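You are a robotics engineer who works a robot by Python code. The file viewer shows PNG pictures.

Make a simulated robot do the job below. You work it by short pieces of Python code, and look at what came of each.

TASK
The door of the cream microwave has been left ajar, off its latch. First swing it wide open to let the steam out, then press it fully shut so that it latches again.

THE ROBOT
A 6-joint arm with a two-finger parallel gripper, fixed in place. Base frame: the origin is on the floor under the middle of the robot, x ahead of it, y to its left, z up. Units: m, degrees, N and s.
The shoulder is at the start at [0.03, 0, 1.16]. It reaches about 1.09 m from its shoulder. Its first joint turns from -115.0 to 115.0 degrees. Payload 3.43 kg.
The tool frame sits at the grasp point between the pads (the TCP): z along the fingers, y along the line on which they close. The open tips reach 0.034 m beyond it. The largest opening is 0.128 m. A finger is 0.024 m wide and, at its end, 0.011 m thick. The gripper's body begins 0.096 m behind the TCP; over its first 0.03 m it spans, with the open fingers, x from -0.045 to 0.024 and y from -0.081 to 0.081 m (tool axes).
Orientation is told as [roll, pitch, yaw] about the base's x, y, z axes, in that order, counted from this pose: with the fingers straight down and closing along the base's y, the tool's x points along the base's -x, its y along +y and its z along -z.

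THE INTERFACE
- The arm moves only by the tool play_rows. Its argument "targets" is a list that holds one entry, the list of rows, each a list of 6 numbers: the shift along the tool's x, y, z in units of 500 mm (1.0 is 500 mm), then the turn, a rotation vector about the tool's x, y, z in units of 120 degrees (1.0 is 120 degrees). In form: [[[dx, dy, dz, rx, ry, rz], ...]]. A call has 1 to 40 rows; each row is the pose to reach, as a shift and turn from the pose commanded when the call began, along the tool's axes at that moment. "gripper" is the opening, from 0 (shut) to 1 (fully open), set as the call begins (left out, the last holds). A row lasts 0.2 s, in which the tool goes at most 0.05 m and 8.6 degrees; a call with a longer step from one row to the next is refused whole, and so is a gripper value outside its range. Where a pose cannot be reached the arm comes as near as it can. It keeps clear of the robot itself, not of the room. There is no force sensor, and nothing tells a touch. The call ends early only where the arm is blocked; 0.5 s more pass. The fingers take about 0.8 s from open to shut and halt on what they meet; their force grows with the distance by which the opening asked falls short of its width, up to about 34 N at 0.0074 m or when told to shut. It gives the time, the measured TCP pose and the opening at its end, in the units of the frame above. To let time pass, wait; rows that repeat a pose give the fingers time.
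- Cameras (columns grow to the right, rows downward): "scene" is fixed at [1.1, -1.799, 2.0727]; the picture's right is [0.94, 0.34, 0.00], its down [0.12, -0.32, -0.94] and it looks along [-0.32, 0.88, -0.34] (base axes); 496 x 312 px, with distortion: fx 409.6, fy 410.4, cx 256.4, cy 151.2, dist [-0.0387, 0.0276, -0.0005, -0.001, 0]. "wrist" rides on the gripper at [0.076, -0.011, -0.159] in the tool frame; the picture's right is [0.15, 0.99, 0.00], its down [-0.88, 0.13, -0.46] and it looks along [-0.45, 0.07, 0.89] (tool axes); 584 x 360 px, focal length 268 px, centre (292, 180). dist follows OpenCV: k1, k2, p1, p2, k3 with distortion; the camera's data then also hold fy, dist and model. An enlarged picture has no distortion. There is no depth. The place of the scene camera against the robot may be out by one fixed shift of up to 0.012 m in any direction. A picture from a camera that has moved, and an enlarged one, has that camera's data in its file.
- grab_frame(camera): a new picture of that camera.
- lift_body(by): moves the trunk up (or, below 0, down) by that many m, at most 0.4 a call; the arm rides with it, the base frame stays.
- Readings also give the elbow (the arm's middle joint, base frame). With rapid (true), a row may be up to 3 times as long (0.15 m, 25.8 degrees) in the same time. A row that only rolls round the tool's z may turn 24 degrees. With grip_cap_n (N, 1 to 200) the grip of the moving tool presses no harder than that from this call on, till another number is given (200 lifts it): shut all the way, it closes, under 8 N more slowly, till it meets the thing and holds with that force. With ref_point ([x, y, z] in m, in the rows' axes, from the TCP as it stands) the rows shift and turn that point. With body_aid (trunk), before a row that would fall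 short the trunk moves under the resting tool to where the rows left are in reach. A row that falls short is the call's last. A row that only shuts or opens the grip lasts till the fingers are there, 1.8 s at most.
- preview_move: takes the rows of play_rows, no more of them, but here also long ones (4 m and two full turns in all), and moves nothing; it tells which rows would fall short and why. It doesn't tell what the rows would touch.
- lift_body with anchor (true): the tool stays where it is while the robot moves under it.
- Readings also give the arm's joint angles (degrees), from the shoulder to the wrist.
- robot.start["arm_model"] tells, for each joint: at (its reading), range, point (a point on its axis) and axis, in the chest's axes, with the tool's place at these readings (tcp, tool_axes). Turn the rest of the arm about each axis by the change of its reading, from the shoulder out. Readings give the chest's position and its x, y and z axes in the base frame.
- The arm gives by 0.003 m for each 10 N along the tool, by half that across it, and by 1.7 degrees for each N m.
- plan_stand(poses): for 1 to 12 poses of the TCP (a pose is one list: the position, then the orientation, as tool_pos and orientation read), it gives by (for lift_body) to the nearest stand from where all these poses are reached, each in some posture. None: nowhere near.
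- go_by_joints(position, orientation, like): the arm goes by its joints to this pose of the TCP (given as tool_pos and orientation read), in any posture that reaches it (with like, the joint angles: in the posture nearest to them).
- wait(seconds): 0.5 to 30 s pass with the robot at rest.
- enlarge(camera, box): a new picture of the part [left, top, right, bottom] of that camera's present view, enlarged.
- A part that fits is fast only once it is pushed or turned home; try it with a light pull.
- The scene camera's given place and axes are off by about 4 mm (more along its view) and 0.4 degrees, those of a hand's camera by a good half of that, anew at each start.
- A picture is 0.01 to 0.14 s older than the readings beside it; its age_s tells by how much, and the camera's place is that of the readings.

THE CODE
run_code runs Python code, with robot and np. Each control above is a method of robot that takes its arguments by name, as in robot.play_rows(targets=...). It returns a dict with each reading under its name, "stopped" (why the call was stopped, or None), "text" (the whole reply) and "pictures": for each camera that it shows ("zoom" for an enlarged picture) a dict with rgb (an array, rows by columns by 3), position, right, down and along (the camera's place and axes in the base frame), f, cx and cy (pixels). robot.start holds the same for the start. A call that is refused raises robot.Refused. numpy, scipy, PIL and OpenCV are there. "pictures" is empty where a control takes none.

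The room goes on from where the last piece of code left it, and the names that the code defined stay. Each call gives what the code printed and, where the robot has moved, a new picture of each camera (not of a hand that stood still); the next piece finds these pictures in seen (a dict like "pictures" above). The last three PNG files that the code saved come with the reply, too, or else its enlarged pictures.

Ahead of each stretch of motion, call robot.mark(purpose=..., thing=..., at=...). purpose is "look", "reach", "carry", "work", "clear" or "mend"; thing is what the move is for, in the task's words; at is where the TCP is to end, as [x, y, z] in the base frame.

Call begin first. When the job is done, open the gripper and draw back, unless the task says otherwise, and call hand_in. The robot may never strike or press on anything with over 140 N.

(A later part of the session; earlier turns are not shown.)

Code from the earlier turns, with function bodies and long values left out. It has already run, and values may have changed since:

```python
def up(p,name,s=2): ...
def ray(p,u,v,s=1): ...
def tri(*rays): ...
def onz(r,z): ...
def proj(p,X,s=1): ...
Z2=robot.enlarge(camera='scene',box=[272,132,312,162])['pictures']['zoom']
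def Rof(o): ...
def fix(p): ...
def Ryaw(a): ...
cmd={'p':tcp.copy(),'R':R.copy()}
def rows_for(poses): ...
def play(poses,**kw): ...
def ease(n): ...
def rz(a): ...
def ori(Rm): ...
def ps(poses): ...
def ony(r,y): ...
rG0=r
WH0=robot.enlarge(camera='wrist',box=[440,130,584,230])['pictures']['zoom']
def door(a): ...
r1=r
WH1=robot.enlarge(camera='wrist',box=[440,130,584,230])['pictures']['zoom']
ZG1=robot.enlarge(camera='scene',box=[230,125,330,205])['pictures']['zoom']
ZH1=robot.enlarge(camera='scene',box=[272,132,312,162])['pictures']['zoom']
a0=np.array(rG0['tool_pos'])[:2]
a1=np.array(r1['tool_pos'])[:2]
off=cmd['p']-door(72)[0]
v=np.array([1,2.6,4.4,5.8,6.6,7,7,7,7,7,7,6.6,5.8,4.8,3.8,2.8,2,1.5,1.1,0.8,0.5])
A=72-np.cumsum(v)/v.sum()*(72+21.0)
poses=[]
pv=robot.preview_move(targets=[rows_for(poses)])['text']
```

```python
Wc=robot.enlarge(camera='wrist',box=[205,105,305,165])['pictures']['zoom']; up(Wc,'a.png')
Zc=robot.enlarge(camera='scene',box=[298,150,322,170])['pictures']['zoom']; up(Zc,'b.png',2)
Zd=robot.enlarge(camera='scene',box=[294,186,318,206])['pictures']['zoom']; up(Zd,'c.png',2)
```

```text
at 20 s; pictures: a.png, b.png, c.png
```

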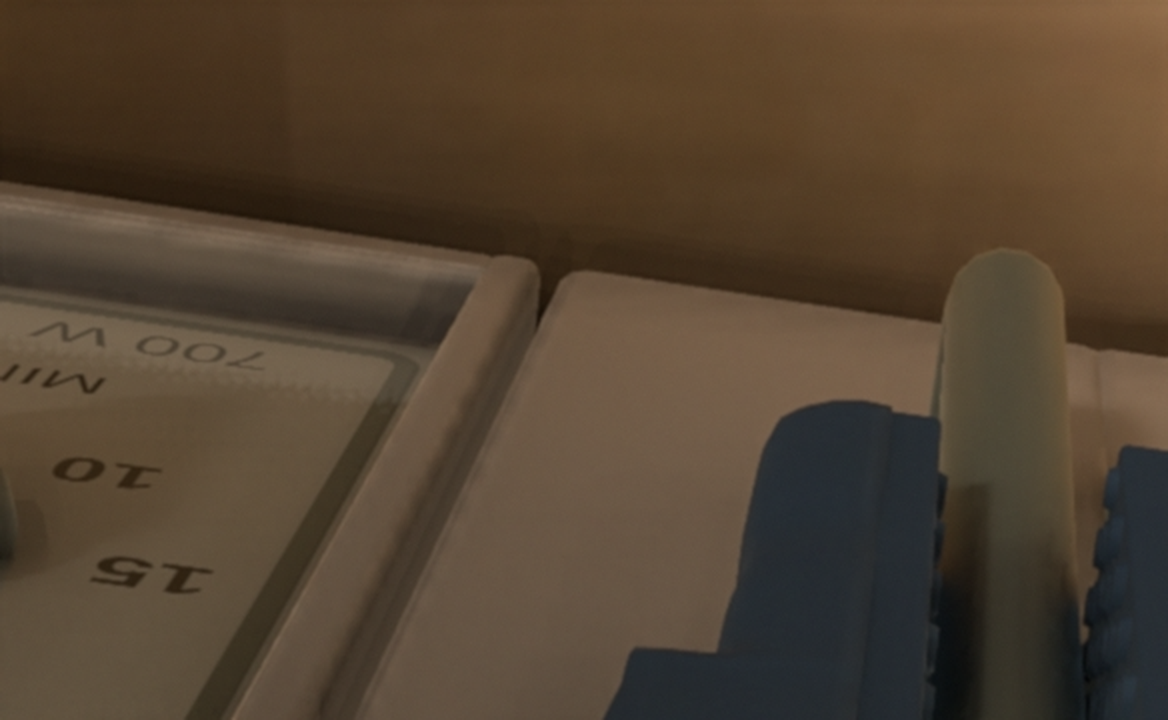

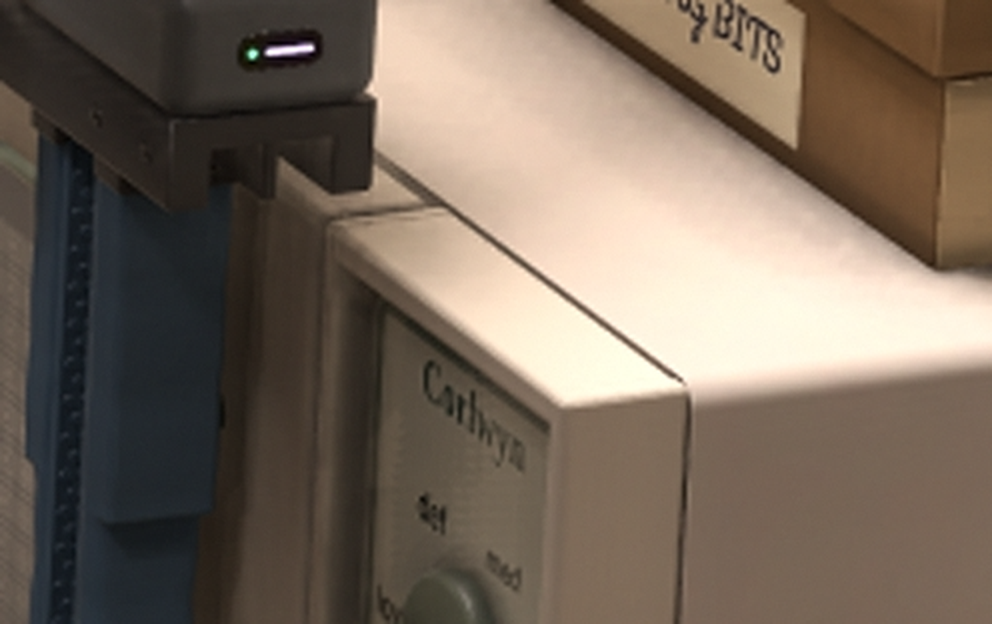

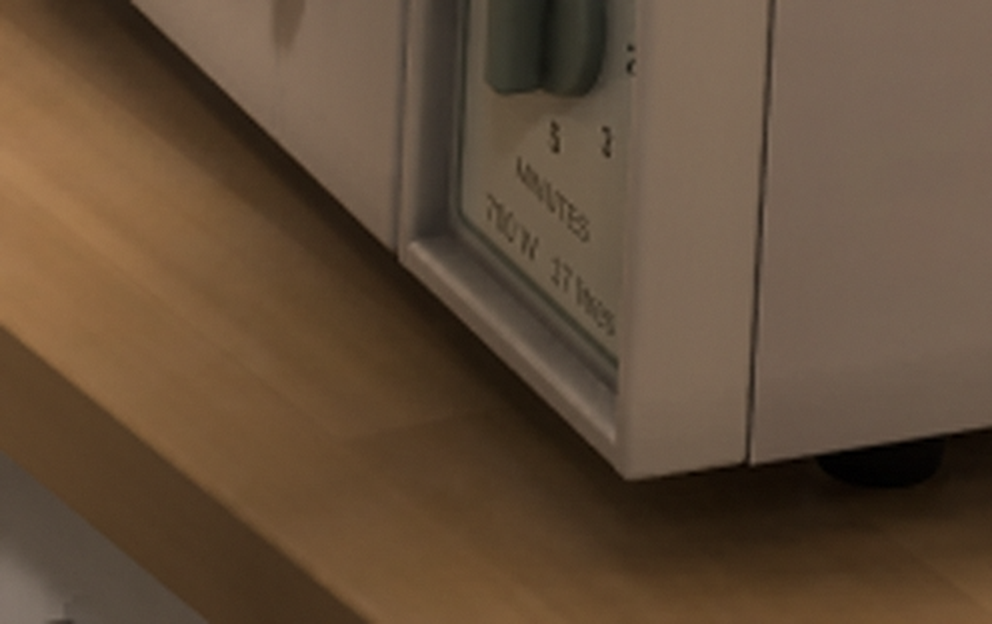

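```python
p,Rm=door(-20.0)
robot.mark(purpose='clear',thing='handle of the microwave door',at=p.tolist())
r=play([(p,Rm)],gripper=0.35)
Wd=robot.enlarge(camera='wrist',box=[205,105,305,165])['pictures']['zoom']; up(Wd,'a.png')
Ze=robot.enlarge(camera='scene',box=[298,150,322,170])['pictures']['zoom']; up(Ze,'b.png',2)
Zf=robot.enlarge(camera='scene',box=[294,186,318,206])['pictures']['zoom']; up(Zf,'c.png',2)
```

```text
time: 21.3
tool_pos: [0.5025, 0.5898, 1.0955]
orientation: [0.0, 0.2, 39.1]
opening: 0.0445
joint angles: [-49.6, 56.5, 0.0, 56.1, -0.1, 67.6, 10.5]
elbow: [0.2379, 0.2833, 1.47]
joints allow a turn about the tool's z of: [160.0, -180.0]
trunk travel left (down, up): [-0.788, 0.002]
chest position: [-0.0012, 0.0003, 1.2725]
chest axes: [[1.0, 0.0, -0.0001], [0.0, 1.0, -0.0002], [0.0001, 0.0002, 1.0]]
stopped None err [ 0.0004 -0.0014  0.0005]
at 21 s; pictures: scene, wrist, a.png, b.png, c.png
```

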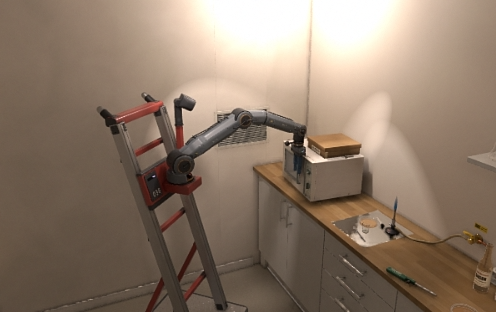

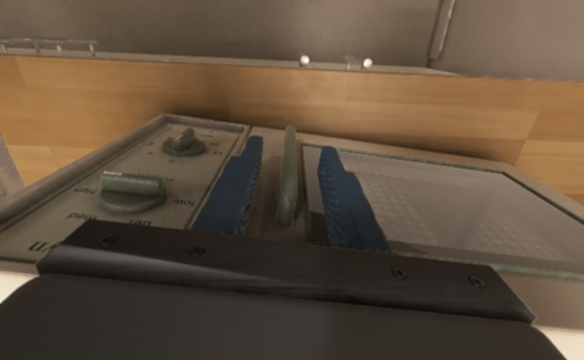

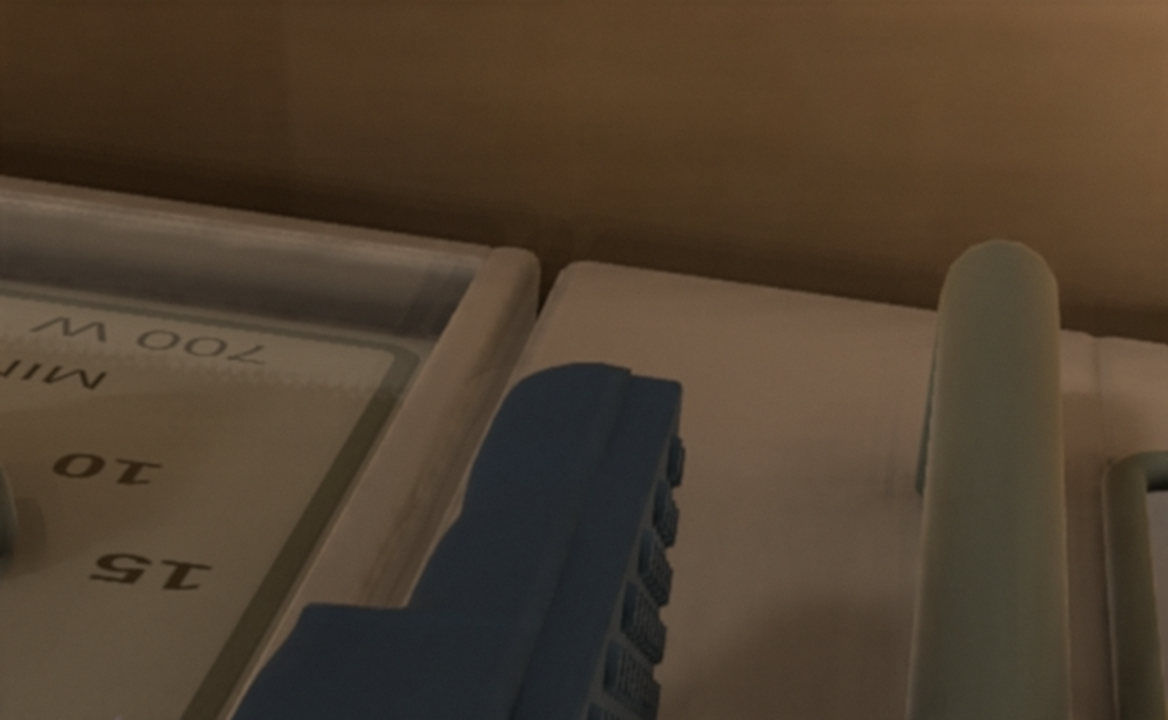

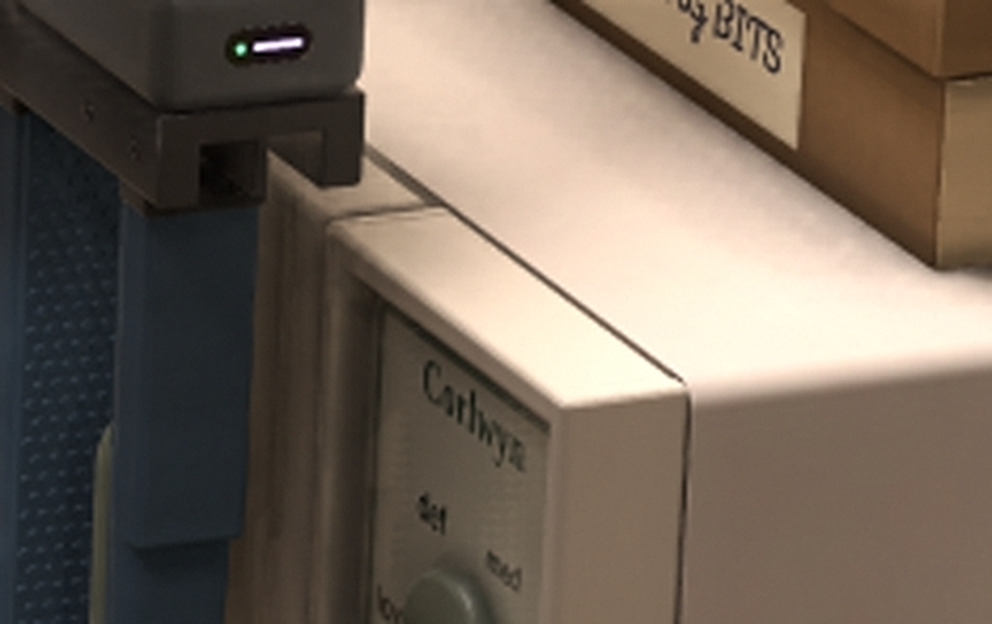

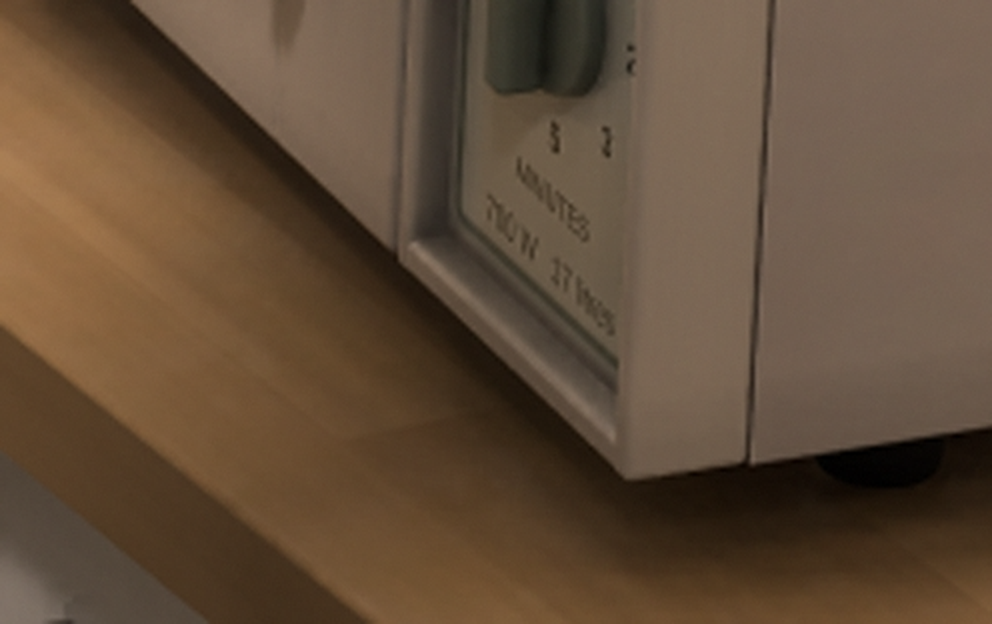

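```python
p0=cmd['p'].copy(); Rm=cmd['R'].copy()
out=Rm[:,0]
end=p0+0.14*out+np.array([0,0,0.11])
robot.mark(purpose='clear',thing='microwave door',at=end.tolist())
poses=[]
for i,s in enumerate(ease(7)):
    u=1-(1-s)**1.3
    poses.append((p0+0.14*out*u+np.array([0,0,0.11*s]),Rm))
r=play(poses,gripper=1.0)
Zg=robot.enlarge(camera='scene',box=[270,125,370,205])['pictures']['zoom']; up(Zg,'a.png',3)
Zh=robot.enlarge(camera='scene',box=[280,134,325,168])['pictures']['zoom']; up(Zh,'b.png',2)
up(robot.grab_frame(camera='wrist')['pictures']['wrist'],'c.png')
```

```text
time: 23.2
tool_pos: [0.3933, 0.5019, 1.2041]
orientation: [-0.1, 0.0, 38.9]
opening: 0.1277
joint angles: [-51.8, 30.1, 0.0, 87.6, -0.1, 62.2, 12.9]
elbow: [0.153, 0.194, 1.6151]
joints allow a turn about the tool's z of: [160.0, -180.0]
trunk travel left (down, up): [-0.788, 0.002]
chest position: [-0.0012, 0.0003, 1.2725]
chest axes: [[1.0, 0.0, -0.0001], [0.0, 1.0, -0.0002], [0.0001, 0.0002, 1.0]]
stopped None err [-0.     -0.0012 -0.0009]
at 23 s; pictures: scene, wrist, a.png, b.png, c.png
```

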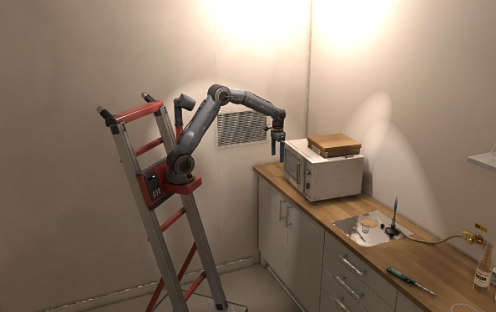

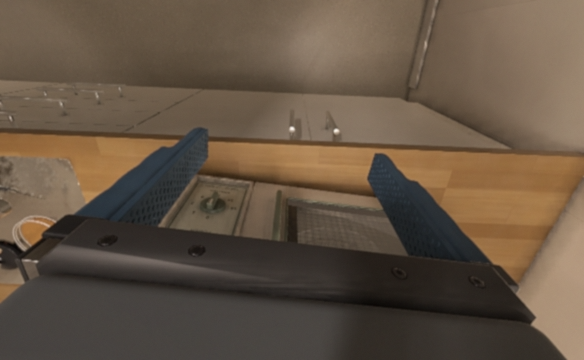

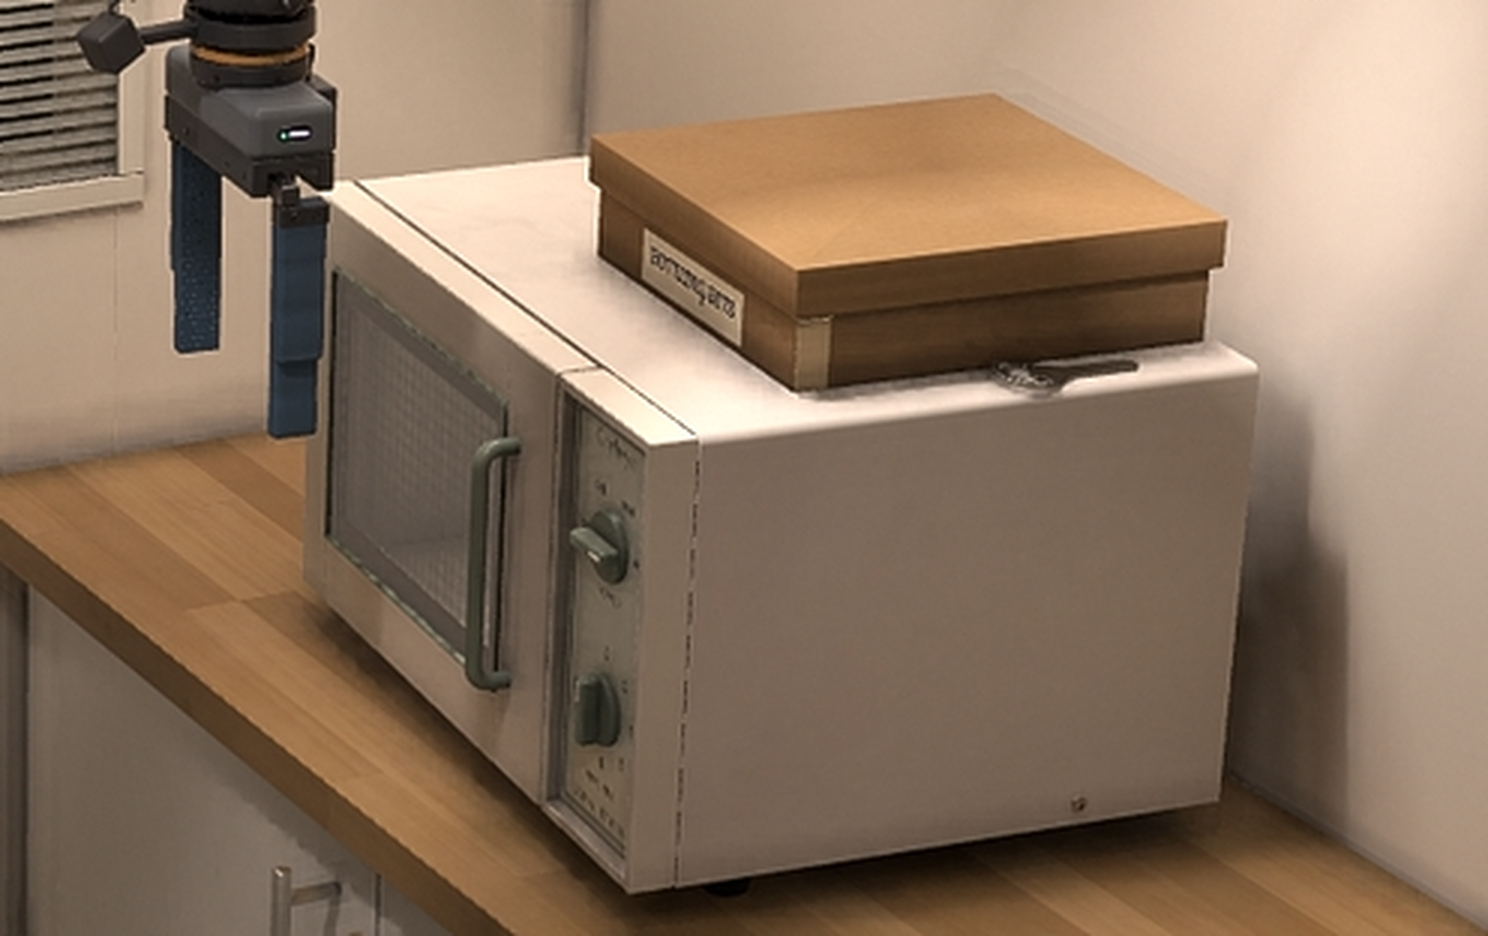

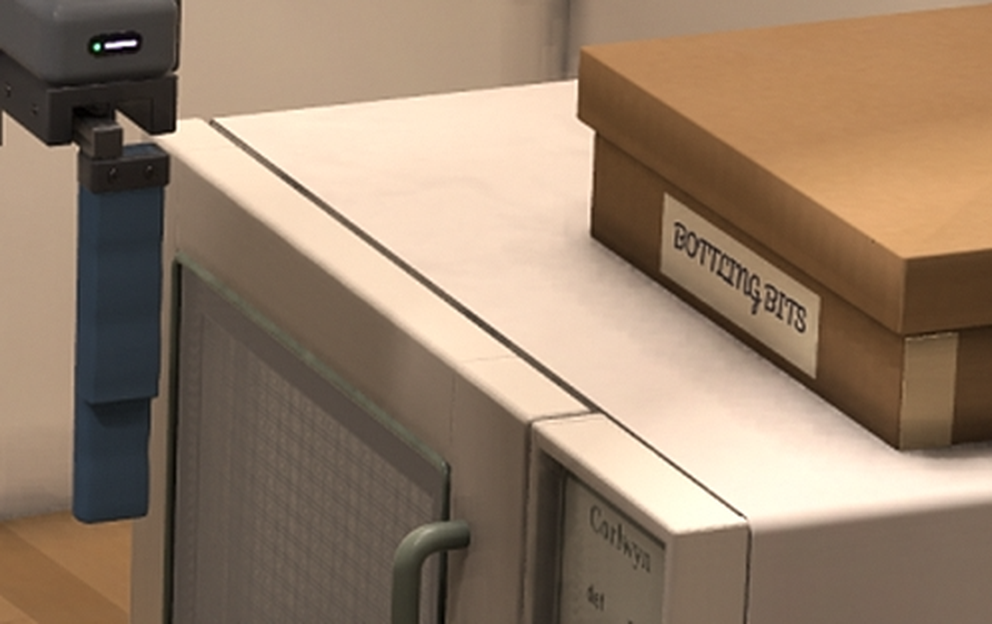

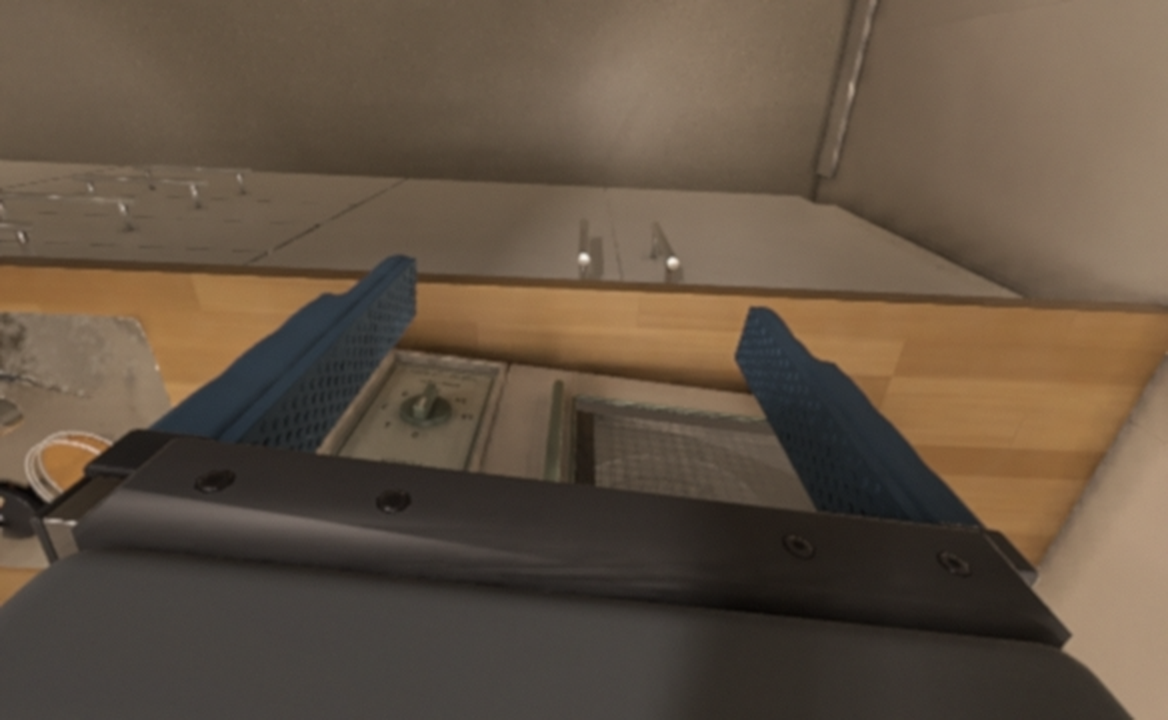

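Request:
hand_in()

```text
Handed in.
```

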